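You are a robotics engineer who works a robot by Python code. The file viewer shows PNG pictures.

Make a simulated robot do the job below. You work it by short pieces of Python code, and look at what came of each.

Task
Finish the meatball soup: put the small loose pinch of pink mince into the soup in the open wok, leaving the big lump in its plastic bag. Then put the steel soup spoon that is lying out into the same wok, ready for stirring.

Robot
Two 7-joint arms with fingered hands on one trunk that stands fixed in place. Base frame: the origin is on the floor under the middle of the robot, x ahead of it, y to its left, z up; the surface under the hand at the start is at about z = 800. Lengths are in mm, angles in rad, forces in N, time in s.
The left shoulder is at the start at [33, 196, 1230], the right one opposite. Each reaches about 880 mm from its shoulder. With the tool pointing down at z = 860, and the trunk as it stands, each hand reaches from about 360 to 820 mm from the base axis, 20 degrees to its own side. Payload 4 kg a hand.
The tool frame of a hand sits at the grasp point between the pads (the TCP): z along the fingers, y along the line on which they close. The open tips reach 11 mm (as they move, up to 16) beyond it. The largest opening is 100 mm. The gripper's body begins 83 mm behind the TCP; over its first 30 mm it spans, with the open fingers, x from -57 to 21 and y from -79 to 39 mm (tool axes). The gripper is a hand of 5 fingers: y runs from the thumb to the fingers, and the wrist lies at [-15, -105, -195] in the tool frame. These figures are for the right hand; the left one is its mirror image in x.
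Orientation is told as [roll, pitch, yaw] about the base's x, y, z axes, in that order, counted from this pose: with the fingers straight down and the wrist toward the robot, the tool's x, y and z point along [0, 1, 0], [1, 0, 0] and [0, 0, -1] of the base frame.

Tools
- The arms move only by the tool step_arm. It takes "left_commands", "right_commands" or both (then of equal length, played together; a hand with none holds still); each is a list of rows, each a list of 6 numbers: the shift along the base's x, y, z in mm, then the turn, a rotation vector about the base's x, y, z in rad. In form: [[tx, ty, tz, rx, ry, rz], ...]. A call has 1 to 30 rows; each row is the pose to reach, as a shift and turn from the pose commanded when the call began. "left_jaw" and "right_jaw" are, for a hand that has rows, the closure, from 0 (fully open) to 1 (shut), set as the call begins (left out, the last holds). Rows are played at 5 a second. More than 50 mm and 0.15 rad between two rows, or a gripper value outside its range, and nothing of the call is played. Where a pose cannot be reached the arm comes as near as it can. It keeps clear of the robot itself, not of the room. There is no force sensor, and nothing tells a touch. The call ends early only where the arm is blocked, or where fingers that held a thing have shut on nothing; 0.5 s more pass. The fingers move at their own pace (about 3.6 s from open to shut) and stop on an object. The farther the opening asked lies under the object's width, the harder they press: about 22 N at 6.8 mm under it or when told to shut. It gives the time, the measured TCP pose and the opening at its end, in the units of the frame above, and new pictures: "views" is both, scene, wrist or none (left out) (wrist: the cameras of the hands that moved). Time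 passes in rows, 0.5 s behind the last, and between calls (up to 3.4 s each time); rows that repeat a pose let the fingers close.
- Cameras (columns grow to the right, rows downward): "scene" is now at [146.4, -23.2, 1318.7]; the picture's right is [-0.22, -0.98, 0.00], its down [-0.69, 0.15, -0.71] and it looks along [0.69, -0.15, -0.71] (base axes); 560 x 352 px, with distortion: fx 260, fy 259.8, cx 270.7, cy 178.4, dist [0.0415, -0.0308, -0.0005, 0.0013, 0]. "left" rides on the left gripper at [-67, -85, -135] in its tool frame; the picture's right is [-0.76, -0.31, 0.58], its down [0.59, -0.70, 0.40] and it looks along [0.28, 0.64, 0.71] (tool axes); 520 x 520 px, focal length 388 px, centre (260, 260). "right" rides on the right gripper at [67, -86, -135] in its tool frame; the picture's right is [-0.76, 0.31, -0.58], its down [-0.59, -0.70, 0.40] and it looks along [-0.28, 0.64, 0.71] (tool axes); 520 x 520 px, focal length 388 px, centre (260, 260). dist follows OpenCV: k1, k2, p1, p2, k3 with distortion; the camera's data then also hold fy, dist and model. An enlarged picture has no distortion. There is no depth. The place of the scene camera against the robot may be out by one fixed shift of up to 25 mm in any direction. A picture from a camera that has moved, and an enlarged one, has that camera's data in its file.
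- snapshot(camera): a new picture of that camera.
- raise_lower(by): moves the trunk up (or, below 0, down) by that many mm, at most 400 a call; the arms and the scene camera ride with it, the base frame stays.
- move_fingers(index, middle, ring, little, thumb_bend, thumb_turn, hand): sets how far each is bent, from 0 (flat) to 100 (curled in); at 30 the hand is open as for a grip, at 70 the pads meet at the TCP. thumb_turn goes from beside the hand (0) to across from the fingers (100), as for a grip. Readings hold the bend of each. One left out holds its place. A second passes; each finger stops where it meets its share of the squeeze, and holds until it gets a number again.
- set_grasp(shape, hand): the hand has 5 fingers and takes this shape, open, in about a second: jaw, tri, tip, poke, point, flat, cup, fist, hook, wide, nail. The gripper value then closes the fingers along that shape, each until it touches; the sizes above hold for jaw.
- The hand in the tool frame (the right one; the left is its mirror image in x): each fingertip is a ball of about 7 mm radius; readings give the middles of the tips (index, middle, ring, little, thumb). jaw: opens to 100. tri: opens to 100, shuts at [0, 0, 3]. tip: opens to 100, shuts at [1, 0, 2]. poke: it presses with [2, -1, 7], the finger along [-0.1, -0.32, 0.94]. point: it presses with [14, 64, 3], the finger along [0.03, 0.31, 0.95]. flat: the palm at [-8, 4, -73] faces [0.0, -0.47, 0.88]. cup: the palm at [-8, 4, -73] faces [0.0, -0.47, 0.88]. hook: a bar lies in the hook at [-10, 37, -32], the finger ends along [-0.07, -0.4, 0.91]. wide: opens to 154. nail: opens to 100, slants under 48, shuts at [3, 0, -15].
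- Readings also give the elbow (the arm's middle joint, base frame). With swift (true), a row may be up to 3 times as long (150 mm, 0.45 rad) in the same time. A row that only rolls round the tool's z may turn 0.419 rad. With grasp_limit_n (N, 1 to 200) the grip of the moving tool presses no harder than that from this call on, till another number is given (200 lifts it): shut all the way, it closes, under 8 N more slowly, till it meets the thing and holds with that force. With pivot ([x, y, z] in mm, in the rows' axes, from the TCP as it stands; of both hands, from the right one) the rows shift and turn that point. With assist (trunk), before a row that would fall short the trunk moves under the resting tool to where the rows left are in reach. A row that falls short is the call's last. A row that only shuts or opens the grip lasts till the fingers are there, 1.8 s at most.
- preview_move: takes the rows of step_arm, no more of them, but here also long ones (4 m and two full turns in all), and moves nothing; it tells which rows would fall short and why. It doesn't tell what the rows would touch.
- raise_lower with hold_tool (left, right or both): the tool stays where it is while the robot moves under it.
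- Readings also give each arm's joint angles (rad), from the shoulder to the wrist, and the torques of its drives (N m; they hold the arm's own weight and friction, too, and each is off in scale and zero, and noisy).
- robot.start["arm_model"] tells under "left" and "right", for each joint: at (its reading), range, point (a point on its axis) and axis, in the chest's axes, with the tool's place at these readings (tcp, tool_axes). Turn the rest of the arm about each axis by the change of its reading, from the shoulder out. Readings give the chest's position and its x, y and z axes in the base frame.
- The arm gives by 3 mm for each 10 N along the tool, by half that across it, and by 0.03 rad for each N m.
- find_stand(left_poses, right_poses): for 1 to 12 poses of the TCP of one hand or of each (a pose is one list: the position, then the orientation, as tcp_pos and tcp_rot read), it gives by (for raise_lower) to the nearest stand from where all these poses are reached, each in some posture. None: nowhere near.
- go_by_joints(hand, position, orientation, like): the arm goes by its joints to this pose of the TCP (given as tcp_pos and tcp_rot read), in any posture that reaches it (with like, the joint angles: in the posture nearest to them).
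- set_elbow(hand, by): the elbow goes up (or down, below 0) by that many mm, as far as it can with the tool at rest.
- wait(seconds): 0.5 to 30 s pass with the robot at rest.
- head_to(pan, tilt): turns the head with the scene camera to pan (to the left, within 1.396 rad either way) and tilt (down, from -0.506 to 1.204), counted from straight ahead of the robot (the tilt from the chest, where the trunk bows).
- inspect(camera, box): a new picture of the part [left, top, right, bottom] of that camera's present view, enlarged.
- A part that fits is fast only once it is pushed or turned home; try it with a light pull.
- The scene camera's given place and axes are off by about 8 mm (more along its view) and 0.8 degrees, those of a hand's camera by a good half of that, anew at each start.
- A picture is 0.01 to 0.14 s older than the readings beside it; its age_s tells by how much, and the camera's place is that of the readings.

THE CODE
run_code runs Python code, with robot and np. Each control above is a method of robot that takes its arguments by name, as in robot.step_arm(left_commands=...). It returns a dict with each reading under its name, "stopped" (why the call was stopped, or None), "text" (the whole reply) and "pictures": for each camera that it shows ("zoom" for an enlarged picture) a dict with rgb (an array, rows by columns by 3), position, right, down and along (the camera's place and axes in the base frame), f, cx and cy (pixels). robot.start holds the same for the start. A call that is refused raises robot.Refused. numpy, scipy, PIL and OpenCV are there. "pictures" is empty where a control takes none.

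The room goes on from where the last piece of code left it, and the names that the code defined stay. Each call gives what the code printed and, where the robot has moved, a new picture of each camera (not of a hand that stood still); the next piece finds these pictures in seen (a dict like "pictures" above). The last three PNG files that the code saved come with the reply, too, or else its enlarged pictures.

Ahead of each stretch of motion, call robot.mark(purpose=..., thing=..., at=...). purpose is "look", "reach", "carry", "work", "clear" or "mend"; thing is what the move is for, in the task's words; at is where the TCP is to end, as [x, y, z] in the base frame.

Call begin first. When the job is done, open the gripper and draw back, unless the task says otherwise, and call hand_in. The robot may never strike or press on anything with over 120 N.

Request:
begin()

```text
The code runs in /workdir/runs/start0.
time: 0.0
left_tcp_pos: [524.6, 39.7, 1205.8]
left_tcp_rot: [0.0, 0.0, 0.0]
left_width: 99.7
left_shape: jaw
left_bend: [30.0, 30.0, 30.0, 30.0, 30.0, 98.0]
left_fingertips: [[-6.3, 54.2, 0.0], [11.4, 57.2, 3.8], [27.9, 57.3, 0.3], [42.9, 52.7, -20.8], [0.7, -58.5, 2.6]]
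left_joint angles: [1.494, 0.38, -0.89, 1.857, 0.922, -2.011, 1.077]
left_joint torques: [17.34, -0.3, 6.14, 0.99, -0.57, 0.38, -0.11]
left_elbow: [361.3, 300.4, 1207.0]
right_tcp_pos: [474.3, -407.3, 1314.0]
right_tcp_rot: [0.001, 0.002, 0.001]
right_width: 100.1
right_shape: jaw
right_bend: [30.0, 30.0, 30.0, 30.0, 30.0, 98.0]
right_fingertips: [[6.0, 54.3, 0.4], [-11.6, 57.1, 4.2], [-28.4, 56.8, 0.0], [-42.9, 52.4, -22.0], [-0.3, -58.5, 2.4]]
right_joint angles: [1.511, 1.054, -0.454, 1.658, 1.232, -2.011, 0.328]
right_joint torques: [12.58, 1.84, 5.03, 1.57, -0.17, 0.74, -0.06]
right_elbow: [214.7, -485.6, 1238.1]
trunk travel left (down, up): [-428.0, 319.0]
chest position: [14.6, 0.1, 1231.3]
chest axes: [[0.999, -0.0002, -0.0454], [0.0002, 1.0, 0.0001], [0.0454, -0.0001, 0.999]]
head pan, tilt: [-0.218, 0.787]
at 0 s; pictures: scene, right, left
```

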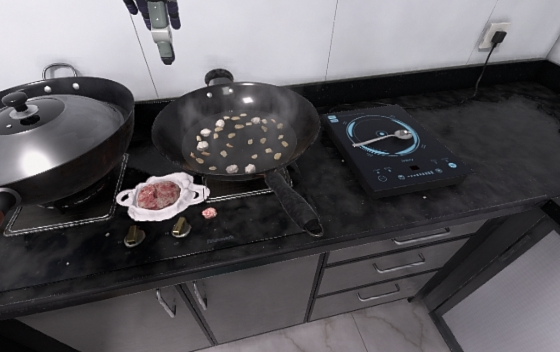

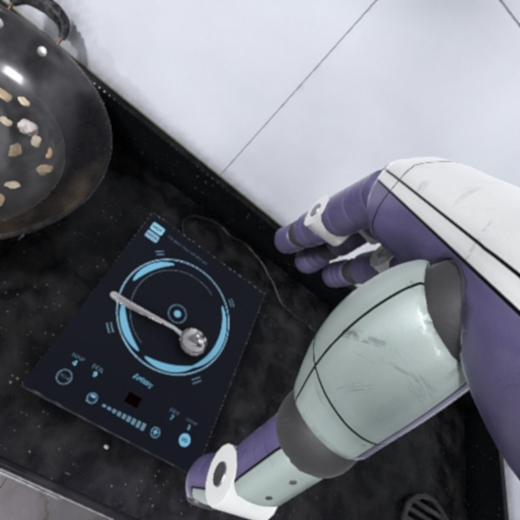

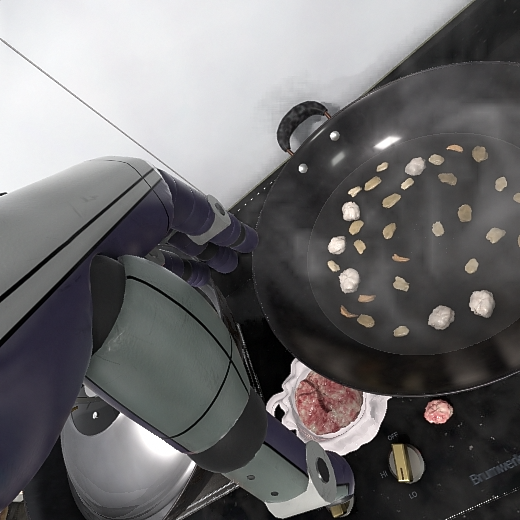

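```python
import numpy as np, cv2
from PIL import Image
S=robot.start
print(S.keys())
for k,p in S['pictures'].items():
    print(k,{a:(b if a!='rgb' else b.shape) for a,b in p.items()})
print(S['arm_model'])
z1=robot.inspect(camera='scene',box=[100,140,260,260])
z2=robot.inspect(camera='scene',box=[320,90,480,210])
z3=robot.inspect(camera='scene',box=[130,55,350,245])
print({a:(b if a!='rgb' else b.shape) for a,b in z1['pictures']['zoom'].items()})
```

```text
dict_keys(['stopped', 'text', 'time', 'left_tcp_pos', 'left_tcp_rot', 'left_width', 'left_shape', 'left_bend', 'left_fingertips', 'left_joint angles', 'left_joint torques', 'left_elbow', 'right_tcp_pos', 'right_tcp_rot', 'right_width', 'right_shape', 'right_bend', 'right_fingertips', 'right_joint angles', 'right_joint torques', 'right_elbow', 'trunk travel left (down, up)', 'chest position', 'chest axes', 'head pan, tilt', 'pictures', 'arm_model'])
scene {'position': array([ 146.4,  -23.2, 1318.7]), 'right': array([-0.2163, -0.9763,  0.    ]), 'down': array([-0.6914,  0.1532, -0.7061]), 'along': array([ 0.6894, -0.1527, -0.7081]), 'f': 260.0, 'cx': 270.7, 'cy': 178.4, 'fy': 259.8, 'dist': array([ 0.0415, -0.0308, -0.0005,  0.0013,  0.    ]), 'model': 'radial', 'age_s': 0.034, 'rgb': (352, 560, 3)}
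right {'position': array([ 387.8, -338.5, 1447. ]), 'right': array([ 0.3075, -0.7578,  0.5754]), 'down': array([-0.7033, -0.5884, -0.3991]), 'along': array([ 0.641 , -0.2819, -0.7138]), 'f': 388.0, 'cx': 260.0, 'cy': 260.0, 'age_s': 0.042, 'rgb': (520, 520, 3)}
left {'position': array([ 439.3,  -26.8, 1340.7]), 'right': array([-0.3066, -0.7578, -0.576 ]), 'down': array([-0.7038,  0.588 , -0.3989]), 'along': array([ 0.6409,  0.283 , -0.7135]), 'f': 388.0, 'cx': 260.0, 'cy': 260.0, 'age_s': 0.04, 'rgb': (520, 520, 3)}
{'left': {'at': [1.49453, 0.37996, -0.88942, 1.85633, 0.92223, -2.0101, 1.07617], 'range': [[-1.15192, 2.96706], [-0.40143, 2.56563], [-2.56563, 2.56563], [0.03491, 2.51327], [-2.86234, 2.86234], [-2.00713, 2.00713], [-3.00197, 3.00197]], 'point': [[19.5, 125.3, 0.3], [19.5, 196.3, 0.3], [114.8, 234.5, -7.0], [347.5, 301.7, -5.4], [383.5, 225.6, 58.7], [396.5, 54.0, 188.3], [431.6, 54.0, 145.9]], 'axis': [[0.0, -1.0, 0.0001], [0.0757, 0.0001, 0.9971], [-0.926, -0.3709, 0.0703], [0.1742, -0.5851, -0.7921], [-0.0605, 0.7965, -0.6016], [-0.6781, -0.4751, -0.5608], [-0.6372, -0.0002, 0.7707]], 'slides': [False, False, False, False, False, False, False], 'tcp': [510.4, 39.0, -1.7], 'tool_axes': [[-0.0005, 1.0, -0.0001], [0.999, 0.0005, 0.0451], [0.0451, -0.0001, -0.999]]}, 'right': {'at': [1.51128, 1.054, -0.45431, 1.65806, 1.23273, -2.0101, 0.32847], 'range': [[-1.15192, 2.96706], [-0.40143, 2.56563], [-2.56563, 2.56563], [0.03491, 2.51327], [-2.86234, 2.86234], [-2.00713, 2.00713], [-3.00197, 3.00197]], 'point': [[19.5, -125.1, 0.3], [19.5, -196.1, 0.3], [70.2, -285.6, -2.7], [201.9, -487.8, 16.9], [257.5, -484.0, 106.9], [341.4, -421.2, 295.1], [376.4, -421.1, 252.8]], 'axis': [[0.0, -1.0, 0.0001], [-0.059, -0.0001, -0.9983], [0.4932, -0.8694, -0.0291], [-0.754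, -0.4439, 0.4842], [0.3893, 0.2918, 0.8737], [0.2492, -0.9465, 0.2051], [0.6371, 0.0006, -0.7708]], 'slides': [False, False, False, False, False, False, False], 'tcp': [455.2, -406.0, 105.1], 'tool_axes': [[-0.0005, 1.0, 0.0004], [0.999, 0.0005, 0.0449], [0.0449, 0.0004, -0.999]]}}
{'position': array([ 146.4,  -23.2, 1318.7]), 'right': array([-0.2163, -0.9763,  0.    ]), 'down': array([-0.6914,  0.1532, -0.7061]), 'along': array([ 0.6894, -0.1527, -0.7081]), 'f': 760.0, 'cx': 542.6, 'cy': 112.1, 'age_s': 0.034, 'rgb': (350, 560, 3)}
at 0 s; pictures: 002_zoom.png, 003_zoom.png, 004_zoom.png
```

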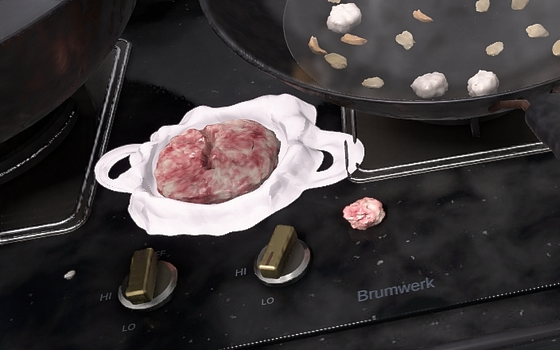

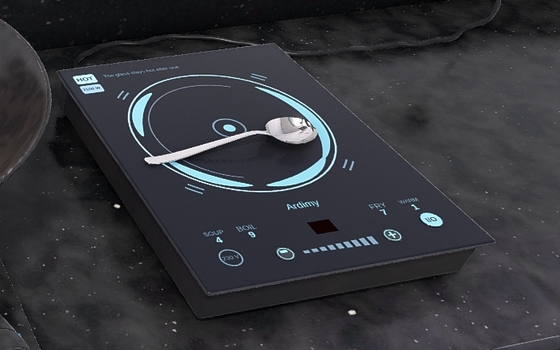

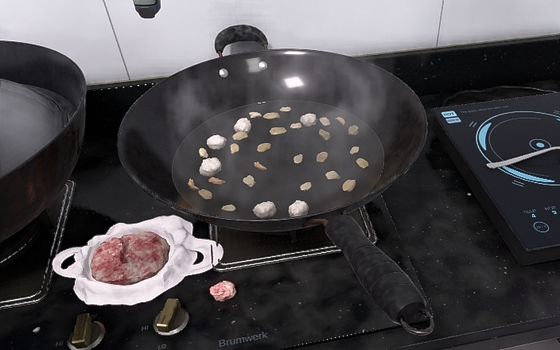

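```python
def ray(p,u,v):
    if 'dist' in p:
        K=np.array([[p['f'],0,p['cx']],[0,p.get('fy',p['f']),p['cy']],[0,0,1]])
        x,y=cv2.undistortPoints(np.array([[[u,v]]],float),K,np.array(p['dist']))[0,0]
    else:
        x=(u-p['cx'])/p['f'];y=(v-p['cy'])/p['f']
    d=p['right']*x+p['down']*y+p['along']
    return np.array(p['position'],float),d/np.linalg.norm(d)
def tri(*rs):
    A=np.zeros((3,3));b=np.zeros(3)
    for o,d in rs:
        M=np.eye(3)-np.outer(d,d);A+=M;b+=M@o
    X=np.linalg.solve(A,b)
    return X.round(1),[round(float(np.linalg.norm(np.cross(X-o,d))),1) for o,d in rs]
def onz(r,z):
    o,d=r;return (o+d*(z-o[2])/d[2]).round(1)
def proj(p,X):
    q=np.array(X,float)-p['position']
    x,y,z=q@p['right'],q@p['down'],q@p['along']
    x/=z;y/=z
    if 'dist' in p:
        k1,k2,p1,p2,k3=p['dist'];r2=x*x+y*y;s=1+k1*r2+k2*r2*r2+k3*r2**3
        x,y=x*s+2*p1*x*y+p2*(r2+2*x*x),y*s+p1*(r2+2*y*y)+2*p2*x*y
    return np.array([p['f']*x+p['cx'],p.get('fy',p['f'])*y+p['cy']])
def zoom(c,b): return robot.inspect(camera=c,box=b)['pictures']['zoom']
Z1,Z2,Z3=[z['pictures']['zoom'] for z in (z1,z2,z3)]
L1=zoom('left',[320,320,520,520])
R1=zoom('right',[90,250,240,400])
R2=zoom('right',[0,195,290,485])
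```

```text
at 0 s; pictures: 005_zoom.png, 006_zoom.png, 007_zoom.png
```

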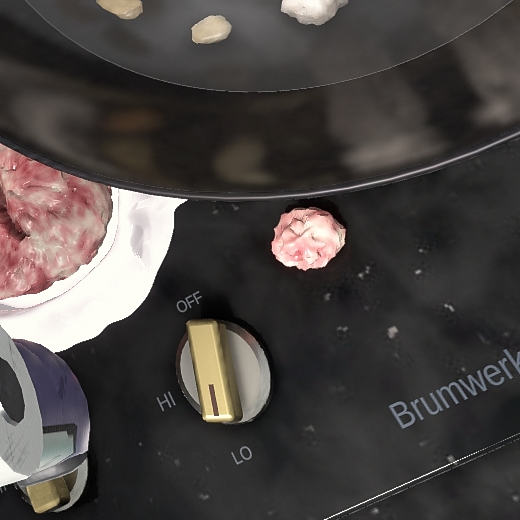

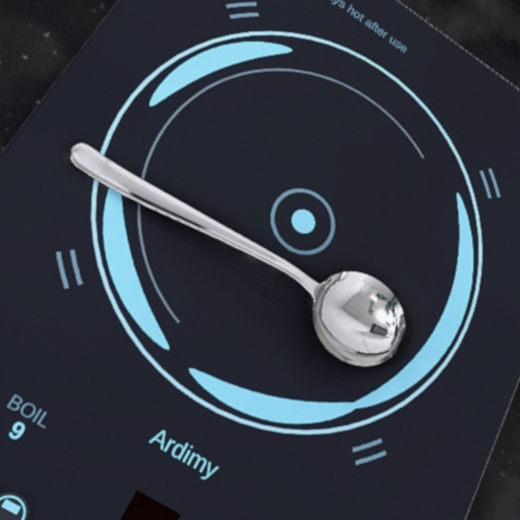

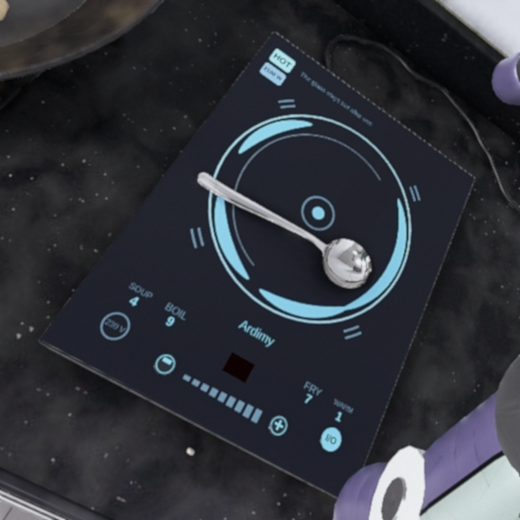

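```python
P0=S['pictures']
print('mince',tri(ray(Z1,363.5,213),ray(L1,308,238)))
print('LO',tri(ray(Z1,268,302),ray(L1,242,455)))
print('HI',tri(ray(Z1,241,272),ray(L1,167,402)))
print('B',tri(ray(Z1,362,296),ray(L1,403,414)))
print('knob top front',tri(ray(Z1,267,268),ray(L1,217,419)))
print('ball1',tri(ray(Z3,264,209),ray(P0['left'],441,317)))
print('ball2',tri(ray(Z3,298,208),ray(P0['left'],482,303)))
print('ball3',tri(ray(Z3,210,167),ray(P0['left'],349,280)))
print('ball4',tri(ray(Z3,242,125),ray(P0['left'],350,211)))
print('ball5',tri(ray(Z3,308,119),ray(P0['left'],415,166)))
print('rivet',tri(ray(Z3,223.5,72.5),ray(P0['left'],303,168)))
print('rivet2',tri(ray(Z3,262,65),ray(P0['left'],334.5,135)))
print('cooker centre',tri(ray(Z2,229,128),ray(R1,303,221)))
print('io',tri(ray(Z2,431,219),ray(R2,331,439)))
print('230',tri(ray(Z2,231,257),ray(R2,115,326)))
print('plus',tri(ray(Z2,392,235),ray(R2,278,425)))
print('hot',tri(ray(Z2,84,79),ray(R2,282,59)))
print('corner FL',tri(ray(Z2,208,294),ray(R2,40,342)))
print('corner BR',tri(ray(Z2,274,43),ray(R2,475,178)))
print('handle end',tri(ray(Z2,145,160),ray(R1,72,152)))
print('neck',tri(ray(Z2,266,132),ray(R1,315,290)))
print('bowl tip',tri(ray(Z2,318,128),ray(R1,402,340)))
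L2=zoom('left',[230,50,520,400])
R3=zoom('right',[0,0,240,240])
Z4=zoom('scene',[345,110,425,160])
```

```text
mince (array([539.5,  41.2, 833.7]), [5.3, 5.3])
LO (array([479.9, 115.8, 824.6]), [5.7, 5.7])
HI (array([509.5, 135.7, 826.7]), [5.3, 5.3])
B (array([469.1,  47.7, 825.3]), [5.5, 5.5])
knob top front (array([492.8, 111.2, 848.6]), [5.9, 5.9])
ball1 (array([606.2, -25.4, 899.5]), [5.3, 5.3])
ball2 (array([595.4, -67.2, 902.1]), [5.9, 5.9])
ball3 (array([711.3,  39. , 898.5]), [5.3, 5.3])
ball4 (array([801.1, -13.8, 902.4]), [5.2, 5.2])
ball5 (array([ 798.4, -116.8,  899.5]), [5.4, 5.4])
rivet (array([878. ,   2. , 952.8]), [5.1, 5.1])
rivet2 (array([892.5, -60.6, 950.8]), [4.7, 4.7])
cooker centre (array([ 692.8, -470.8,  872.5]), [3.6, 3.6])
io (array([ 529.8, -571.6,  873.9]), [3.5, 3.5])
230 (array([ 525.2, -379.3,  873.4]), [3.0, 3.0])
plus (array([ 519.8, -525.7,  873.5]), [3.6, 3.6])
hot (array([ 809.5, -363.5,  873. ]), [4.1, 4.1])
corner FL (array([ 494.5, -344.1,  869. ]), [2.5, 2.5])
corner BR (array([ 836. , -607.2,  871.5]), [4.3, 4.3])
handle end (array([ 657.5, -364.5,  876.2]), [2.2, 2.2])
neck (array([ 660.2, -487.5,  887.2]), [2.6, 2.6])
bowl tip (array([ 659.7, -538.5,  886.9]), [6.8, 6.8])
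at 0 s; pictures: 008_zoom.png, 009_zoom.png, 010_zoom.png
```

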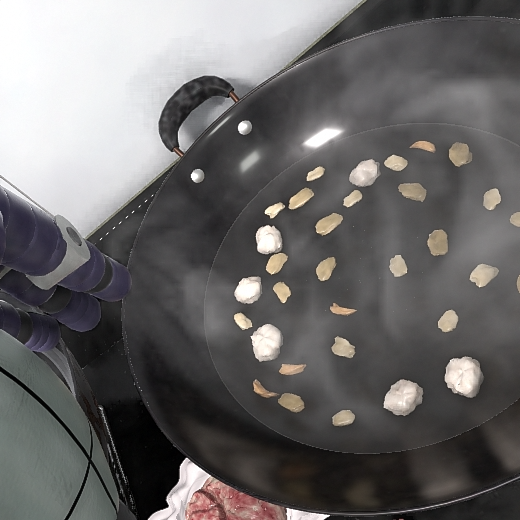

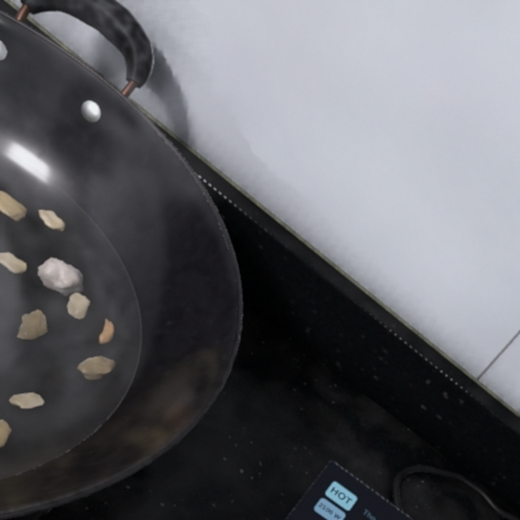

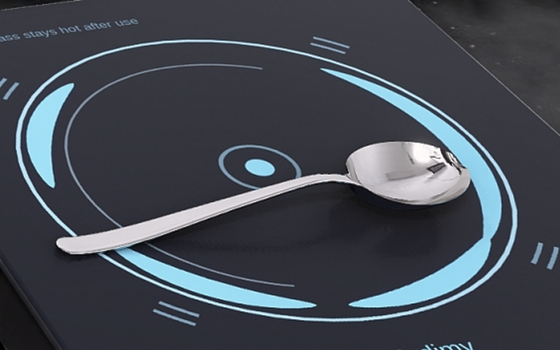

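```python
Z5=zoom('scene',[185,100,305,185])
Z6=zoom('scene',[110,0,220,75])
L3=zoom('left',[320,130,520,350])
print({a:(b if a!='rgb' else b.shape) for a,b in Z5.items()})
from scipy.spatial.transform import Rotation as Rot
R0=np.array([[0,1,0],[1,0,0],[0,0,-1.]]).T
def Rtool(rpy): return Rot.from_euler('xyz',rpy).as_matrix()@R0
def tips(r,h):
    return np.array(r[h+'_tcp_pos'])+np.array(r[h+'_fingertips'])@Rtool(r[h+'_tcp_rot']).T
for t in tips(S,'left'): print(t,proj(Z6,t),proj(P0['left'],t))
for t in tips(S,'right'): print(t,proj(P0['right'],t))
```

```text
{'position': array([ 146.4,  -23.2, 1318.7]), 'right': array([-0.2163, -0.9763,  0.    ]), 'down': array([-0.6914,  0.1532, -0.7061]), 'along': array([ 0.6894, -0.1527, -0.7081]), 'f': 1073.9, 'cx': 385.5, 'cy': 322.6, 'age_s': 0.034, 'rgb': (350, 560, 3)}
[ 578.8   33.4 1205.8] [279.32344874 132.36358571] [239.54106189 242.82772386]
[ 581.8   51.1 1202. ] [222.76971963 147.22104446] [218.2794803  261.53698772]
[ 581.9   67.6 1205.5] [161.29434662 137.96167717] [192.40369378 276.412713  ]
[ 577.3   82.6 1226.6] [76.72919001 63.58252185] [145.05277745 284.57144468]
[ 466.1   40.4 1203.2] [222.87385717 287.67925862] [317.95143871 478.12512601]
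[ 528.59307586 -401.24530691 1313.49740106] [286.77576119 243.16205193]
[ 531.40302986 -418.83869695 1309.6742106 ] [307.46272436 261.97356163]
[ 531.12820118 -435.64317178 1313.85800014] [334.37651876 277.1884562 ]
[ 526.7867051  -450.16951328 1335.85224516] [383.0668642  283.90422801]
[ 415.79564326 -407.65610438 1311.71670592] [211.27948566 477.13691682]
at 0 s; pictures: 011_zoom.png, 012_zoom.png, 013_zoom.png
```

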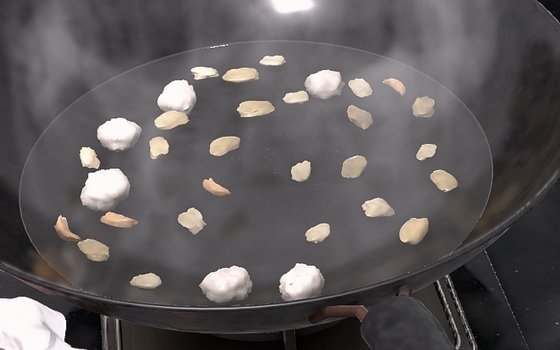

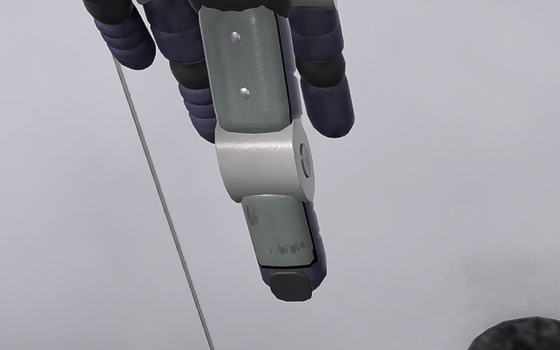

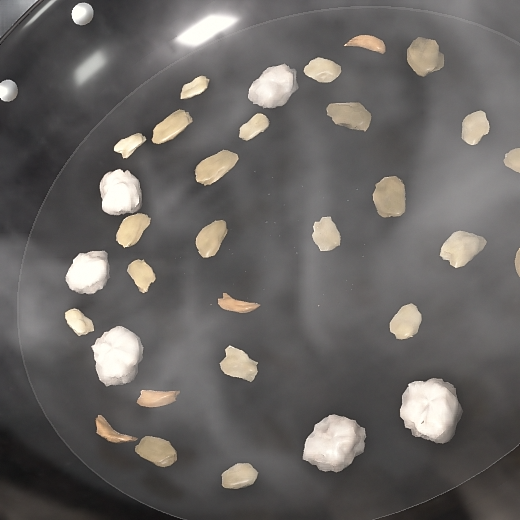

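```python
from scipy.optimize import least_squares
def corr(p,c):
    # c: 3 shift (camera axes), 3 rot (camera axes)
    q=dict(p);M=np.array([p['right'],p['down'],p['along']]).T
    q['position']=np.array(p['position'])+M@c[:3]
    M2=M@Rot.from_rotvec(c[3:6]).as_matrix()
    q['right'],q['down'],q['along']=M2.T
    return q
OBS={
'mince':[('s',Z1,363.5,213),('l',L1,308,238)],
'LO':[('s',Z1,268,302),('l',L1,242,455)],
'HI':[('s',Z1,241,272),('l',L1,167,402)],
'B':[('s',Z1,362,296),('l',L1,403,414)],
'ball1':[('s',Z5,226,284),('l',L3,334,443)],
'ball3':[('s',Z5,105,189),('l',L3,118,355)],
'ball4':[('s',Z5,177,97),('l',L3,120,191)],
'ball5':[('s',Z5,324,84),('l',L3,273,86),('r',R3,60,275)],
'o1':[('s',Z5,395,86),('l',L3,366,43),('r',R3,107,331)],
'p1':[('s',Z5,423,107),('l',L3,425,57),('r',R3,96,367)],
'p2':[('s',Z5,360,88),('l',L3,322,70),('r',R3,78,305)],
'p3':[('s',Z5,359,117),('l',L3,349,116),('r',R3,33,324)],
'p4':[('s',Z5,426,151.5),('l',L3,475,127),('r',R3,26,400)],
'p5':[('s',Z5,272,60.5),('l',L3,195,87),('r',R3,51,219)],
'p6':[('s',Z5,301,171),('l',L3,326,234)],
'p7':[('s',Z5,317,232.5),('l',L3,405,321)],
'p8':[('s',Z5,146,281),('l',L3,239,475)],
'p9':[('s',Z5,191,220),('l',L3,239,363)],
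'p10':[('s',Z5,93,250),('l',L3,156,451)],
'p11':[('s',Z5,224,146),('l',L3,211,238)],
'riv2':[('s',Z3,262,65),('l',L3,82,13),('r',R3,91,110)],
'cc':[('s',Z4,260,167.5),('r',R1,303,221)],
'io':[('s',Z2,431,219),('r',R2,331,439)],
'230':[('s',Z2,231,257),('r',R2,115,326)],
'plus':[('s',Z2,392,235),('r',R2,278,425)],
'hot':[('s',Z2,84,79),('r',R2,282,59)],
'eq1':[('s',Z4,177,313),('r',R1,69,269)],
'eq2':[('s',Z4,330,44.5),('r',R1,490,183.5)],
}
tl=tips(S,'left');tr=tips(S,'right')
KNOWN=[('s',Z6,332,115,tl[0],5),('s',Z6,294,270,tl[4],7),('s',Z6,133,48,tl[3],5)]
PL={'cook':['cc','io','230','plus','hot','eq1','eq2'],'glass':['LO','HI','B'],'soup':['p%d'%i for i in range(1,12)]}
def bundle(OBS,KNOWN,PL):
    names=list(OBS)
    X0=[tri(*[ray(p,u,v) for c,p,u,v in OBS[n]])[0] for n in names]
    ci={'s':0,'l':1,'r':2}
    def res(x):
        C=x[:18].reshape(3,6);X=x[18:].reshape(-1,3);r=[]
        for n,P in zip(names,X):
            for c,p,u,v in OBS[n]:
                r+=list((proj(corr(p,C[ci[c]]),P)-[u,v])/p['f']/0.001)
        for c,p,u,v,P,s in KNOWN:
            r+=list((proj(corr(p,C[ci[c]]),P)-[u,v])/s)
        for k,l in PL.items():
            z=np.array([X[names.index(n)][2] for n in l]);r+=list((z-z.mean())/(1.0 if k=='soup' else 0.3))
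        r+=list(C[0,:3]/14)+list(C[0,3:]/0.01)
        for i in (1,2): r+=list(C[i,:3]/3.0)+list(C[i,3:]/0.006)
        return np.array(r)
    o=least_squares(res,np.r_[np.zeros(18),np.ravel(X0)],x_scale=np.r_[np.tile([1,1,1,.002,.002,.002],3),np.ones(3*len(names))])
    cov=np.linalg.inv(o.jac.T@o.jac);sd=np.sqrt(np.diag(cov))[18:].reshape(-1,3)
    C=o.x[:18].reshape(3,6);X=dict(zip(names,o.x[18:].reshape(-1,3)))
    print('cost',o.cost,len(o.fun)-len(o.x));print(C.round(4))
    for n,s in zip(names,sd): print(n,X[n].round(1),s.round(1))
    return dict(zip('slr',C)),X
np.set_printoptions(suppress=True,linewidth=160)
C,X=bundle(OBS,KNOWN,PL)
```

```text
cost 10.906190541122813 71
[[-13.5131   8.6976  -3.0313   0.0035  -0.0028   0.0027]
 [ -3.021    1.1803   0.1306   0.0012  -0.0059  -0.0029]
 [ -0.0517  -1.3429  -0.5097  -0.0026  -0.002    0.0033]]
mince [545.8  53.6 818.9] [3.7 1.7 4.9]
LO [483.7 130.  811.2] [3.4 2.2 5. ]
HI [514.6 151.1 811.3] [3.6 2.3 5. ]
B [472.9  60.  811.2] [3.2 1.7 5. ]
ball1 [614.7 -15.2 885.3] [4.  1.4 4.2]
ball3 [723.7  51.2 884.4] [5.1 1.7 4.3]
ball4 [820.6  -3.4 884.9] [6.2 1.7 4.6]
ball5 [ 813.9 -109.3  885.1] [5.8 1.9 4.2]
o1 [ 796.7 -158.6  887.1] [5.5 2.2 4.1]
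p1 [ 765.5 -172.   887.1] [5.2 2.2 4. ]
p2 [ 799.9 -133.2  887.3] [5.6 2.  4. ]
p3 [ 763.9 -125.4  886.9] [5.2 1.9 4. ]
p4 [ 711.8 -160.6  888.2] [4.7 2.  4. ]
p5 [848.2 -76.5 888.4] [6.1 1.9 4. ]
p6 [710.1 -75.5 887.7] [4.7 1.6 4. ]
p7 [646.2 -75.3 887.7] [4.1 1.5 4. ]
p8 [624.8  30.4 887.7] [4.  1.5 4. ]
p9 [675.8  -1.  887.5] [4.4 1.5 4. ]
p10 [659.6  60.  887.8] [4.3 1.6 4. ]
p11 [750.2 -29.1 887.4] [5.1 1.6 4. ]
riv2 [914.6 -51.2 936.8] [6.8 1.9 3.7]
cc [ 703.8 -471.   855. ] [5.  4.6 4.6]
io [ 536.  -575.1  855. ] [3.8 5.5 4.6]
230 [ 531.5 -376.5  855. ] [3.5 3.6 4.6]
plus [ 525.7 -527.6  855. ] [3.6 5.  4.6]
hot [ 825.4 -360.5  855. ] [6.2 3.8 4.6]
eq1 [ 622.1 -390.2  854.9] [4.2 3.8 4.6]
eq2 [ 785.5 -552.3  855. ] [6.  5.6 4.6]
at 0 s; pictures: none, as the robot has not moved
```

```python
cs=lambda p:corr(p,C['s']);cl=lambda p:corr(p,C['l']);cr=lambda p:corr(p,C['r'])
rim=[ray(cs(Z3),*q) for q in [(118,140),(280,48.5),(428,125),(370,63),(175,76),(160,200),(390,185)]]+[ray(cl(L2),*q) for q in [(122,320),(470,16),(350,513),(165,437),(300,60)]]+[ray(cr(R3),*q) for q in [(242,310),(200,178),(140,468)]]
def circ(rs,z=None):
    def f(x): 
        zz=x[3] if z is None else z
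        return [np.linalg.norm((o+d*(zz-o[2])/d[2])[:2]-x[:2])-x[2] for o,d in rs]
    o=least_squares(f,[720,-50,200,950]);return o.x.round(1),o.fun.round(1)
print('rim',circ(rim))
sp=[ray(cs(Z5),*q) for q in [(20,190),(280,41),(493,175),(100,85),(430,77)]]+[ray(cl(L2),*q) for q in [(204,320),(420,123),(345,453)]]+[ray(cr(R3),142,330)]
print('soup',circ(sp),circ(sp,887))
print('mince extents',[onz(ray(cl(L1),*q),821) for q in [(271,243),(346,236),(308,207),(308,270)]])
print('mince scene',[onz(ray(cs(Z1),*q),821) for q in [(343,212),(385,212),(364,197),(362,230)]])
print('knob top', tri(ray(cs(Z1),267,268),ray(cl(L1),217,419)), tri(ray(cs(Z1),285,227),ray(cl(L1),203,322)))
print('knob base',[onz(ray(cl(L1),*q),815) for q in [(271,375),(176,368),(224,320),(228,423)]])
print('bag',[onz(ray(cs(Z1),*q),815) for q in [(364,150),(350,176),(305,190),(270,218),(220,234),(96,175),(290,97)]])
print('grate',[onz(ray(cs(Z1),*q),813) for q in [(352,181),(550,150)]])
print('wok handle',[onz(ray(cs(Z3),*q),z) for q,z in [((340,222),945),((415,315),970)]])
for n,a,b in [('end',(56,243),(71,151)),('h1',(120,237),(135,188)),('neck',(350,178),(315,290)),('bowl',(408,171),(359,318))]:
    print(n,tri(ray(cs(Z4),*a),ray(cr(R1),*b)))
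Z7=zoom('scene',[192,198,228,226])
Z8=zoom('scene',[348,120,418,155])
R4=zoom('right',[105,275,215,365])
```

```text
rim (array([722.7, -50.5, 207.3, 955.6]), array([-0.4,  2.5,  0.1,  0.4, -5.4,  0.1,  0.1,  1.3, -0.2, -0.6,  2.6,  0.4, -0.8,  1.2, -1.3]))
soup (array([722.3, -49.8, 154.2, 890.3]), array([-0.6, -0.3, -0.4,  0.1,  0.5,  0.4, -0.2,  0.3,  0.1])) (array([725.5, -49.6, 155.4, 950. ]), array([-1.1,  1.1, -0.2,  0.7,  1.7, -0.4, -0.6,  0.9, -2. ]))
mince extents [array([550.7,  68.8, 821. ]), array([538.9,  38.3, 821. ]), array([556.6,  45.6, 821. ]), array([534. ,  60.7, 821. ])]
mince scene [array([548.9,  70. , 821. ]), array([541.4,  36.6, 821. ]), array([560.9,  52.5, 821. ]), array([527.3,  55.8, 821. ])]
knob top (array([497.1, 125.5, 834.7]), [0.6, 0.6]) (array([532.6, 112. , 834.6]), [0.5, 0.5])
knob base [array([505.3, 100.3, 815. ]), array([524.5, 138.7, 815. ]), array([532.9, 107.3, 815. ]), array([496.2, 128.2, 815. ])]
bag [array([619.9,  50.3, 815. ]), array([592. ,  63.7, 815. ]), array([584.6, 101.6, 815. ]), array([560.7, 129.6, 815. ]), array([553. , 168.3, 815. ]), array([641.3, 277.8, 815. ]), array([704.5, 115.5, 815. ])]
grate [array([587.7,  62.6, 813. ]), array([ 585.4, -111.3,  813. ])]
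wok handle [array([510.4, -92.8, 945. ]), array([ 360.1, -124.5,  970. ])]
end (array([ 668.2, -360.7,  858.6]), [1.3, 1.3])
h1 (array([ 673.7, -393.7,  851.6]), [1.8, 1.8])
neck (array([ 670.2, -488.7,  869.4]), [0.5, 0.5])
bowl (array([ 670.1, -514.7,  869.2]), [0.1, 0.1])
at 0 s; pictures: 014_zoom.png, 015_zoom.png, 016_zoom.png
```

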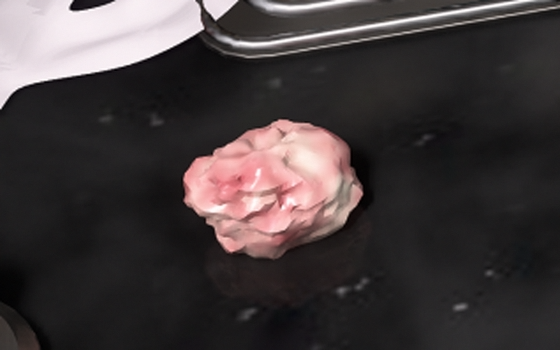

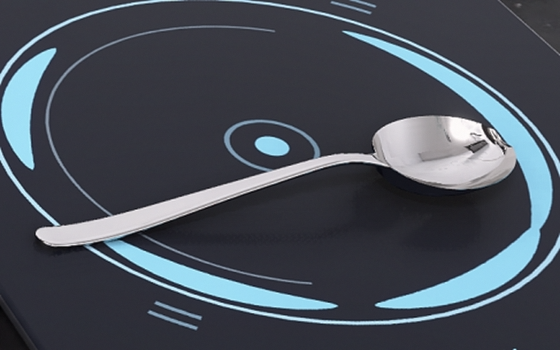

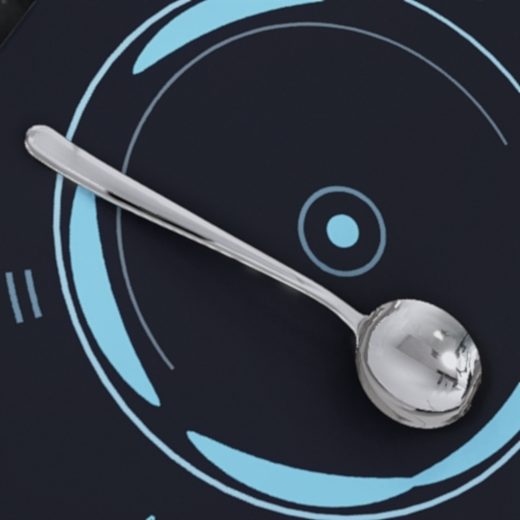

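```python
def tool_ray(r,h,p,u,v):
    R=Rtool(r[h+'_tcp_rot']);o,d=ray(p,u,v)
    return R.T@(o-np.array(r[h+'_tcp_pos'])),R.T@d
for q in [(277,235),(305,213),(325,197),(380,170),(392,161),(430,157),(470,167),(519,188)]:
    o,d=tool_ray(S,'right',P0['right'],*q)
    print(q,[(o+d*(x-o[0])/d[0]).round(0) for x in (15,8,-10)])
print('thumb')
for q in [(186,485),(222,476),(225,512),(275,515),(330,478),(310,435),(400,440),(465,395),(380,350)]:
    o,d=tool_ray(S,'right',P0['right'],*q)
    print(q,[(o+d*(x-o[0])/d[0]).round(0) for x in (10,0)])
# lidded wok rim
print(circ([ray(cs(P0['scene']),*q) for q in [(134,103),(120,84),(80,77),(30,83),(0,92),(125,128),(90,152),(50,170),(10,184)]],z=1000))
def rv(Ra,Rb): return Rot.from_matrix(Rb@Ra.T).as_rotvec()
for yaw in (-30,-15,0,10,20):
    rpy=np.radians([-10,-15,yaw])
    row=list(np.array([545,53,826])-S['left_tcp_pos'])+list(rv(Rtool([0,0,0]),Rtool(rpy)))
    print(yaw,Rtool(rpy)[:,2].round(2),robot.preview_move(left_commands=[[float(a) for a in row]])['text'])
```

```text
(277, 235) [array([15., 49., -5.]), array([ 8., 67., 12.]), array([-10., 112.,  55.])]
(305, 213) [array([ 15.,  51., -25.]), array([  8.,  69., -11.]), array([-10., 114.,  25.])]
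(325, 197) [array([ 15.,  52., -38.]), array([  8.,  70., -26.]), array([-10., 116.,   6.])]
(380, 170) [array([ 15.,  41., -70.]), array([  8.,  57., -62.]), array([-10., 100., -41.])]
(392, 161) [array([ 15.,  41., -76.]), array([  8.,  58., -68.]), array([-10., 100., -49.])]
(430, 157) [array([ 15.,  27., -91.]), array([  8.,  41., -86.]), array([-10.,  79., -72.])]
(470, 167) [array([  15.,    9., -103.]), array([  8.,  21., -99.]), array([-10.,  53., -89.])]
(519, 188) [array([  15.,   -9., -113.]), array([   8.,    1., -110.]), array([ -10.,   27., -103.])]
thumb
(186, 485) [array([ 10., -65.,  -3.]), array([  0., -61.,  19.])]
(222, 476) [array([ 10., -62., -24.]), array([  0., -58.,  -5.])]
(225, 512) [array([ 10., -71., -32.]), array([  0., -68., -14.])]
(275, 515) [array([ 10., -70., -52.]), array([  0., -68., -39.])]
(330, 478) [array([ 10., -63., -67.]), array([  0., -59., -56.])]
(310, 435) [array([ 10., -53., -58.]), array([  0., -48., -45.])]
(400, 440) [array([ 10., -56., -84.]), array([  0., -51., -75.])]
(465, 395) [array([ 10., -50., -96.]), array([  0., -43., -90.])]
(380, 350) [array([ 10., -35., -76.]), array([  0., -26., -67.])]
(array([ 1980941.8, -3978092.2,  4443973.7,      950. ]), array([-124.7, -130.4,  -57.5,   57.1,  126.3,  -73.9,    3.2,   70.4,  129.4]))
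-30 [ 0.13 -0.28 -0.95] every row is in reach
left fingertips at the last pose, as now bent (base frame): [[587.0, 21.0, 841.0], [598.0, 33.0, 835.0], [608.0, 47.0, 836.0], [609.0, 68.0, 853.0], [496.0, 79.0, 808.0]]
-15 [ 0.2  -0.23 -0.95] every row is in reach
left fingertips at the last pose, as now bent (base frame): [[594.0, 33.0, 841.0], [602.0, 47.0, 835.0], [607.0, 64.0, 836.0], [602.0, 84.0, 853.0], [491.0, 66.0, 808.0]]
0 [ 0.25 -0.17 -0.95] every row is in reach
left fingertips at the last pose, as now bent (base frame): [[597.0, 46.0, 841.0], [601.0, 62.0, 835.0], [602.0, 80.0, 836.0], [592.0, 98.0, 853.0], [489.0, 52.0, 808.0]]
10 [ 0.28 -0.13 -0.95] every row is in reach
left fingertips at the last pose, as now bent (base frame): [[597.0, 56.0, 841.0], [598.0, 72.0, 835.0], [596.0, 89.0, 836.0], [583.0, 106.0, 853.0], [490.0, 42.0, 808.0]]
20 [ 0.3  -0.08 -0.95] every row is in reach
left fingertips at the last pose, as now bent (base frame): [[596.0, 65.0, 841.0], [594.0, 81.0, 835.0], [589.0, 98.0, 836.0], [573.0, 112.0, 853.0], [492.0, 33.0, 808.0]]
at 0 s; pictures: scene
```

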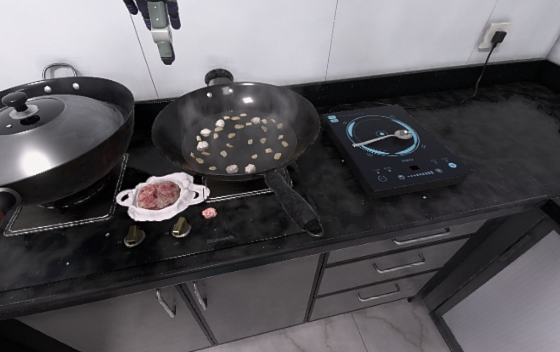

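```python
robot.mark(purpose='reach',thing='small loose pinch of pink mince',at=[545,54,826])
r=robot.set_grasp(shape='tri',hand='left')
print(r['text'])
Z9=zoom('scene',[110,0,220,75])
```

```text
time: 0.9
left_tcp_pos: [524.5, 39.7, 1205.7]
left_tcp_rot: [0.0, 0.0, 0.0]
left_width: 99.7
left_shape: tri
left_bend: [31.0, 30.0, 91.0, 92.0, 29.0, 98.0]
left_fingertips: [[-7.7, 55.6, -0.4], [9.1, 57.1, 3.9], [23.5, -14.8, -34.7], [35.1, -13.1, -42.6], [0.7, -58.5, 2.6]]
left_joint angles: [1.494, 0.38, -0.89, 1.857, 0.922, -2.011, 1.077]
left_joint torques: [17.46, -0.23, 6.45, 0.92, -0.57, 0.4, -0.18]
left_elbow: [360.9, 300.6, 1209.3]
right_tcp_pos: [474.3, -407.3, 1314.0]
right_tcp_rot: [0.001, 0.0, 0.001]
right_width: 100.1
right_shape: jaw
right_bend: [30.0, 30.0, 30.0, 30.0, 30.0, 98.0]
right_fingertips: [[6.0, 54.3, 0.4], [-11.6, 57.1, 4.2], [-28.4, 56.8, 0.0], [-42.9, 52.4, -22.0], [-0.3, -58.5, 2.4]]
right_joint angles: [1.511, 1.054, -0.454, 1.658, 1.232, -2.011, 0.328]
right_joint torques: [12.41, 1.9, 5.0, 1.39, -0.17, 0.73, -0.06]
right_elbow: [214.7, -485.6, 1238.1]
trunk travel left (down, up): [-428.0, 319.0]
chest position: [14.6, 0.1, 1231.3]
chest axes: [[0.999, -0.0002, -0.0454], [0.0002, 1.0, 0.0001], [0.0454, -0.0001, 0.999]]
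head pan, tilt: [-0.218, 0.787]
at 1 s; pictures: scene, 024_zoom.png
```

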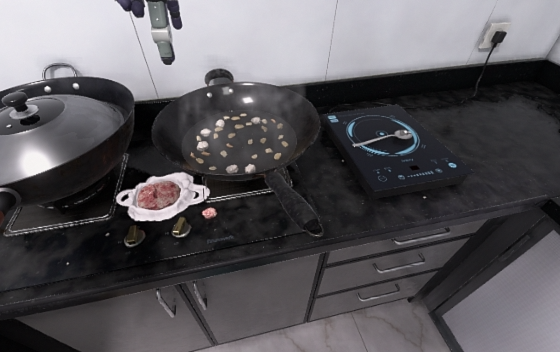

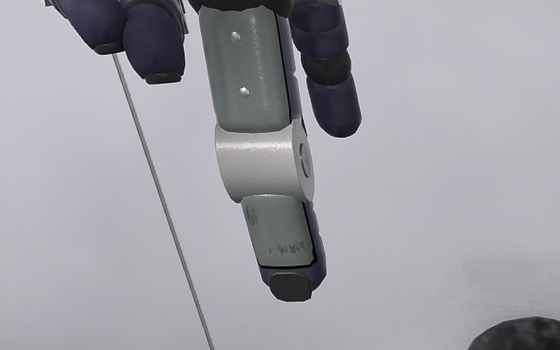

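```python
HS=np.array([ # left hand spheres, opening ~44
[-8,29,5,7.5],[9,29,8,7.5],[-9,43,-25,10],[10,44,-24,10],[-11,30,-70,13],[10,30,-70,13],[30,28,-72,13],[47,24,-75,12],
[-13,31,-82,8],[50,31,-82,8],[28,20,-26,11],[44,15,-35,11],[23.5,-15,-35,7],[35,-13,-43,7],[0,-29,6,7.5],[0,-42,-25,13],[-67,-85,-135,35],[15,-105,-195,50]],float)
WC=np.array([723,-50,1062.])
def d_wok(p):
    q=p-WC;rr=np.hypot(*q[:2]);ang=np.arctan2(rr,-q[2])
    dr=np.hypot(rr-208,p[2]-955)-3
    return min(abs(np.linalg.norm(q)-234)-2,dr) if ang<np.arctan2(208,107) else dr
def d_seg(p,a,b,r):
    a=np.array(a,float);b=np.array(b,float);t=np.clip((p-a)@(b-a)/((b-a)@(b-a)),0,1);return np.linalg.norm(p-a-t*(b-a))-r
def clear(pos,R,HS=HS):
    P=pos+HS[:,:3]@R.T;r=HS[:,3]
    w=[d_wok(p)-q for p,q in zip(P,r)]
    return dict(wok=round(min(w)),i=int(np.argmin(w)),knob=round(min(d_seg(p,[499,125,828],[531,112,828],8)-q for p,q in zip(P,r))),
      bag=round(min(min(d_seg(p,[600,70,815],[595,105,825],10),d_seg(p,[595,105,825],[570,135,825],12))-q for p,q in zip(P,r))),
      handle=round(min(d_seg(p,[510,-93,945],[360,-125,970],20)-q for p,q in zip(P,r))),tipz=(P[[0,1,14],2]).round(1))
for yaw in (-30,-15,0,10):
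  for roll,pitch in [(0,-20),(-10,-15),(-10,-20),(-15,-15),(-15,-18),(-8,-24)]:
    R=Rtool(np.radians([roll,pitch,yaw]))
    pos=np.array([545.5,53.5,825])-R@[0,0,6]
    print(yaw,roll,pitch,clear(pos,R))
```

```text
-30 0 -20 {'wok': 7, 'i': 4, 'knob': 22, 'bag': 21, 'handle': 112, 'tipz': array([835.9, 833. , 815.1])}
-30 -10 -15 {'wok': 1, 'i': 8, 'knob': 19, 'bag': 19, 'handle': 122, 'tipz': array([834.8, 829.1, 817.5])}
-30 -10 -20 {'wok': 7, 'i': 4, 'knob': 17, 'bag': 19, 'handle': 124, 'tipz': array([837.1, 831.6, 815.1])}
-30 -15 -15 {'wok': 1, 'i': 8, 'knob': 16, 'bag': 13, 'handle': 129, 'tipz': array([835.4, 828.4, 817.5])}
-30 -15 -18 {'wok': 5, 'i': 4, 'knob': 15, 'bag': 14, 'handle': 130, 'tipz': array([836.8, 829.9, 816. ])}
-30 -8 -24 {'wok': 11, 'i': 4, 'knob': 17, 'bag': 22, 'handle': 123, 'tipz': array([838.7, 833.8, 813.2])}
-15 0 -20 {'wok': 5, 'i': 4, 'knob': 27, 'bag': 17, 'handle': 83, 'tipz': array([835.9, 833. , 815.1])}
-15 -10 -15 {'wok': 1, 'i': 8, 'knob': 21, 'bag': 15, 'handle': 99, 'tipz': array([834.8, 829.1, 817.5])}
-15 -10 -20 {'wok': 7, 'i': 4, 'knob': 19, 'bag': 16, 'handle': 105, 'tipz': array([837.1, 831.6, 815.1])}
-15 -15 -15 {'wok': 4, 'i': 8, 'knob': 17, 'bag': 15, 'handle': 111, 'tipz': array([835.4, 828.4, 817.5])}
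-15 -15 -18 {'wok': 7, 'i': 4, 'knob': 15, 'bag': 15, 'handle': 114, 'tipz': array([836.8, 829.9, 816. ])}
-15 -8 -24 {'wok': 11, 'i': 4, 'knob': 19, 'bag': 18, 'handle': 105, 'tipz': array([838.7, 833.8, 813.2])}
0 0 -20 {'wok': 2, 'i': 8, 'knob': 27, 'bag': 15, 'handle': 46, 'tipz': array([835.9, 833. , 815.1])}
0 -10 -15 {'wok': 3, 'i': 8, 'knob': 20, 'bag': 13, 'handle': 66, 'tipz': array([834.8, 829.1, 817.5])}
0 -10 -20 {'wok': 8, 'i': 4, 'knob': 19, 'bag': 14, 'handle': 69, 'tipz': array([837.1, 831.6, 815.1])}
0 -15 -15 {'wok': 6, 'i': 8, 'knob': 17, 'bag': 12, 'handle': 79, 'tipz': array([835.4, 828.4, 817.5])}
0 -15 -18 {'wok': 9, 'i': 4, 'knob': 16, 'bag': 13, 'handle': 80, 'tipz': array([836.8, 829.9, 816. ])}
0 -8 -24 {'wok': 11, 'i': 4, 'knob': 20, 'bag': 16, 'handle': 68, 'tipz': array([838.7, 833.8, 813.2])}
10 0 -20 {'wok': 1, 'i': 8, 'knob': 25, 'bag': 16, 'handle': 23, 'tipz': array([835.9, 833. , 815.1])}
10 -10 -15 {'wok': 3, 'i': 8, 'knob': 16, 'bag': 13, 'handle': 44, 'tipz': array([834.8, 829.1, 817.5])}
10 -10 -20 {'wok': 8, 'i': 4, 'knob': 16, 'bag': 15, 'handle': 46, 'tipz': array([837.1, 831.6, 815.1])}
10 -15 -15 {'wok': 8, 'i': 8, 'knob': 12, 'bag': 13, 'handle': 57, 'tipz': array([835.4, 828.4, 817.5])}
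10 -15 -18 {'wok': 10, 'i': 4, 'knob': 12, 'bag': 14, 'handle': 58, 'tipz': array([836.8, 829.9, 816. ])}
10 -8 -24 {'wok': 10, 'i': 4, 'knob': 17, 'bag': 16, 'handle': 44, 'tipz': array([838.7, 833.8, 813.2])}
at 1 s; pictures: none, as the robot has not moved
```

```python
for yaw in (-120,-105,-90,-75,-60,-45,20,30,45):
  for roll,pitch in ([(20,-15),(25,-10),(30,-10),(35,-5),(30,-15),(40,0)] if yaw<0 else [(-20,-10),(-20,-15),(-25,-10)]):
    R=Rtool(np.radians([roll,pitch,yaw]))
    pos=np.array([545.5,53.5,823])-R@[0,0,6]
    row=list(pos-S['left_tcp_pos'])+list(rv(Rtool([0,0,0]),R))
    print(yaw,roll,pitch,clear(pos,R),(pos+R@[15,-105,-195]).round(),(pos+R@[-67,-85,-135]).round())
```

```text
-120 20 -15 {'wok': -11, 'i': 7, 'knob': 13, 'bag': 8, 'handle': 113, 'tipz': array([828.8, 831.7, 815.5])} [574. 212. 983.] [504. 205. 907.]
-120 25 -10 {'wok': -5, 'i': 9, 'knob': 12, 'bag': 12, 'handle': 109, 'tipz': array([825.6, 830. , 818. ])} [552. 207. 990.] [492. 201. 906.]
-120 30 -10 {'wok': 2, 'i': 7, 'knob': 9, 'bag': 12, 'handle': 112, 'tipz': array([824.9, 830.8, 818. ])} [537. 214. 984.] [484. 204. 896.]
-120 35 -5 {'wok': 10, 'i': 7, 'knob': 8, 'bag': 16, 'handle': 106, 'tipz': array([821.8, 829. , 820.5])} [516. 209. 986.] [474. 201. 892.]
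-120 30 -15 {'wok': 1, 'i': 9, 'knob': 7, 'bag': 9, 'handle': 115, 'tipz': array([827.5, 833.2, 815.5])} [544. 226. 971.] [487. 209. 887.]
-120 40 0 {'wok': 19, 'i': 7, 'knob': 8, 'bag': 19, 'handle': 103, 'tipz': array([818.6, 827.3, 823. ])} [496. 203. 987.] [465. 198. 888.]
-105 20 -15 {'wok': -10, 'i': 7, 'knob': 2, 'bag': 16, 'handle': 111, 'tipz': array([828.8, 831.7, 815.5])} [532. 214. 983.] [467. 189. 907.]
-105 25 -10 {'wok': -8, 'i': 9, 'knob': 2, 'bag': 20, 'handle': 109, 'tipz': array([825.6, 830. , 818. ])} [512. 203. 990.] [455. 182. 906.]
-105 30 -10 {'wok': -1, 'i': 9, 'knob': 0, 'bag': 21, 'handle': 110, 'tipz': array([824.9, 830.8, 818. ])} [496. 206. 984.] [447. 182. 896.]
-105 35 -5 {'wok': 6, 'i': 9, 'knob': 1, 'bag': 24, 'handle': 103, 'tipz': array([821.8, 829. , 820.5])} [477. 196. 986.] [438. 177. 892.]
-105 30 -15 {'wok': 1, 'i': 9, 'knob': -3, 'bag': 18, 'handle': 112, 'tipz': array([827.5, 833.2, 815.5])} [499. 220. 971.] [449. 188. 887.]
-105 40 0 {'wok': 13, 'i': 7, 'knob': 2, 'bag': 27, 'handle': 96, 'tipz': array([818.6, 827.3, 823. ])} [459. 185. 987.] [430. 172. 888.]
-90 20 -15 {'wok': -8, 'i': 7, 'knob': -4, 'bag': 26, 'handle': 111, 'tipz': array([828.8, 831.7, 815.5])} [491. 205. 983.] [434. 164. 907.]
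-90 25 -10 {'wok': -10, 'i': 9, 'knob': -1, 'bag': 30, 'handle': 105, 'tipz': array([825.6, 830. , 818. ])} [474. 190. 990.] [425. 154. 906.]
-90 30 -10 {'wok': -3, 'i': 9, 'knob': -2, 'bag': 31, 'handle': 105, 'tipz': array([824.9, 830.8, 818. ])} [458. 188. 984.] [417. 153. 896.]
-90 35 -5 {'wok': 1, 'i': 9, 'knob': 1, 'bag': 33, 'handle': 99, 'tipz': array([821.8, 829. , 820.5])} [442. 173. 986.] [410. 145. 892.]
-90 30 -15 {'wok': 0, 'i': 9, 'knob': -6, 'bag': 29, 'handle': 111, 'tipz': array([827.5, 833.2, 815.5])} [458. 202. 971.] [417. 159. 887.]
-90 40 0 {'wok': 7, 'i': 9, 'knob': 5, 'bag': 33, 'handle': 91, 'tipz': array([818.6, 827.3, 823. ])} [428. 158. 987.] [404. 138. 888.]
-75 20 -15 {'wok': -10, 'i': 9, 'knob': 0, 'bag': 37, 'handle': 102, 'tipz': array([828.8, 831.7, 815.5])} [453. 186. 983.] [410. 131. 907.]
-75 25 -10 {'wok': -9, 'i': 9, 'knob': 4, 'bag': 40, 'handle': 96, 'tipz': array([825.6, 830. , 818. ])} [441. 167. 990.] [403. 120. 906.]
-75 30 -10 {'wok': -6, 'i': 9, 'knob': 5, 'bag': 40, 'handle': 96, 'tipz': array([824.9, 830.8, 818. ])} [426. 161. 984.] [396. 116. 896.]
-75 35 -5 {'wok': -4, 'i': 9, 'knob': 8, 'bag': 40, 'handle': 93, 'tipz': array([821.8, 829. , 820.5])} [415. 142. 986.] [391. 107. 892.]
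-75 30 -15 {'wok': -1, 'i': 9, 'knob': 2, 'bag': 41, 'handle': 101, 'tipz': array([827.5, 833.2, 815.5])} [423. 174. 971.] [394. 122. 887.]
-75 40 0 {'wok': -1, 'i': 9, 'knob': 12, 'bag': 39, 'handle': 88, 'tipz': array([818.6, 827.3, 823. ])} [405. 124. 987.] [386.  99. 888.]
-60 20 -15 {'wok': -8, 'i': 9, 'knob': 9, 'bag': 34, 'handle': 95, 'tipz': array([828.8, 831.7, 815.5])} [422. 157. 983.] [394.  94. 907.]
-60 25 -10 {'wok': -9, 'i': 9, 'knob': 13, 'bag': 34, 'handle': 87, 'tipz': array([825.6, 830. , 818. ])} [416. 136. 990.] [391.  81. 906.]
-60 30 -10 {'wok': -8, 'i': 9, 'knob': 15, 'bag': 34, 'handle': 86, 'tipz': array([824.9, 830.8, 818. ])} [402. 127. 984.] [385.  75. 896.]
-60 35 -5 {'wok': -9, 'i': 9, 'knob': 18, 'bag': 34, 'handle': 81, 'tipz': array([821.8, 829. , 820.5])} [396. 106. 986.] [382.  65. 892.]
-60 30 -15 {'wok': -2, 'i': 9, 'knob': 12, 'bag': 35, 'handle': 90, 'tipz': array([827.5, 833.2, 815.5])} [396. 138. 971.] [382.  80. 887.]
-60 40 0 {'wok': -8, 'i': 9, 'knob': 18, 'bag': 34, 'handle': 79, 'tipz': array([818.6, 827.3, 823. ])} [391.  86. 987.] [380.  56. 888.]
-45 20 -15 {'wok': -5, 'i': 9, 'knob': 21, 'bag': 27, 'handle': 89, 'tipz': array([828.8, 831.7, 815.5])} [400. 122. 983.] [389.  53. 907.]
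-45 25 -10 {'wok': -9, 'i': 9, 'knob': 25, 'bag': 26, 'handle': 81, 'tipz': array([825.6, 830. , 818. ])} [399.  99. 990.] [389.  40. 906.]
-45 30 -10 {'wok': -9, 'i': 9, 'knob': 25, 'bag': 27, 'handle': 78, 'tipz': array([824.9, 830.8, 818. ])} [388.  87. 984.] [385.  33. 896.]
-45 35 -5 {'wok': -8, 'i': 7, 'knob': 24, 'bag': 27, 'handle': 74, 'tipz': array([821.8, 829. , 820.5])} [388.  65. 986.] [385.  22. 892.]
-45 30 -15 {'wok': -2, 'i': 9, 'knob': 25, 'bag': 28, 'handle': 82, 'tipz': array([827.5, 833.2, 815.5])} [379.  97. 971.] [380.  37. 887.]
-45 40 0 {'wok': -10, 'i': 7, 'knob': 23, 'bag': 26, 'handle': 72, 'tipz': array([818.6, 827.3, 823. ])} [388.  45. 987.] [385.  13. 888.]
20 -20 -10 {'wok': 13, 'i': 8, 'knob': 3, 'bag': 12, 'handle': 51, 'tipz': array([831.7, 823.2, 818. ])} [390.  85. 986.] [447.   2. 961.]
20 -20 -15 {'wok': 16, 'i': 4, 'knob': 3, 'bag': 13, 'handle': 49, 'tipz': array([834.1, 825.7, 815.5])} [377.  80. 973.] [436.  -2. 951.]
20 -25 -10 {'wok': 19, 'i': 4, 'knob': -2, 'bag': 12, 'handle': 65, 'tipz': array([832.3, 822.5, 818. ])} [386. 100. 978.] [442.  15. 962.]
30 -20 -10 {'wok': 16, 'i': 4, 'knob': 3, 'bag': 15, 'handle': 33, 'tipz': array([831.7, 823.2, 818. ])} [387.  58. 986.] [457. -15. 961.]
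30 -20 -15 {'wok': 18, 'i': 4, 'knob': 4, 'bag': 15, 'handle': 29, 'tipz': array([834.1, 825.7, 815.5])} [375.  51. 973.] [447. -20. 951.]
30 -25 -10 {'wok': 22, 'i': 4, 'knob': -2, 'bag': 14, 'handle': 46, 'tipz': array([832.3, 822.5, 818. ])} [380.  72. 978.] [450.  -3. 962.]
45 -20 -10 {'wok': 0, 'i': 16, 'knob': 8, 'bag': 16, 'handle': 10, 'tipz': array([831.7, 823.2, 818. ])} [391.  16. 986.] [478. -35. 961.]
45 -20 -15 {'wok': 8, 'i': 16, 'knob': 10, 'bag': 18, 'handle': 2, 'tipz': array([834.1, 825.7, 815.5])} [382.   7. 973.] [469. -43. 951.]
45 -25 -10 {'wok': 11, 'i': 16, 'knob': 3, 'bag': 16, 'handle': 21, 'tipz': array([832.3, 822.5, 818. ])} [381.  28. 978.] [468. -26. 962.]
at 1 s; pictures: none, as the robot has not moved
```

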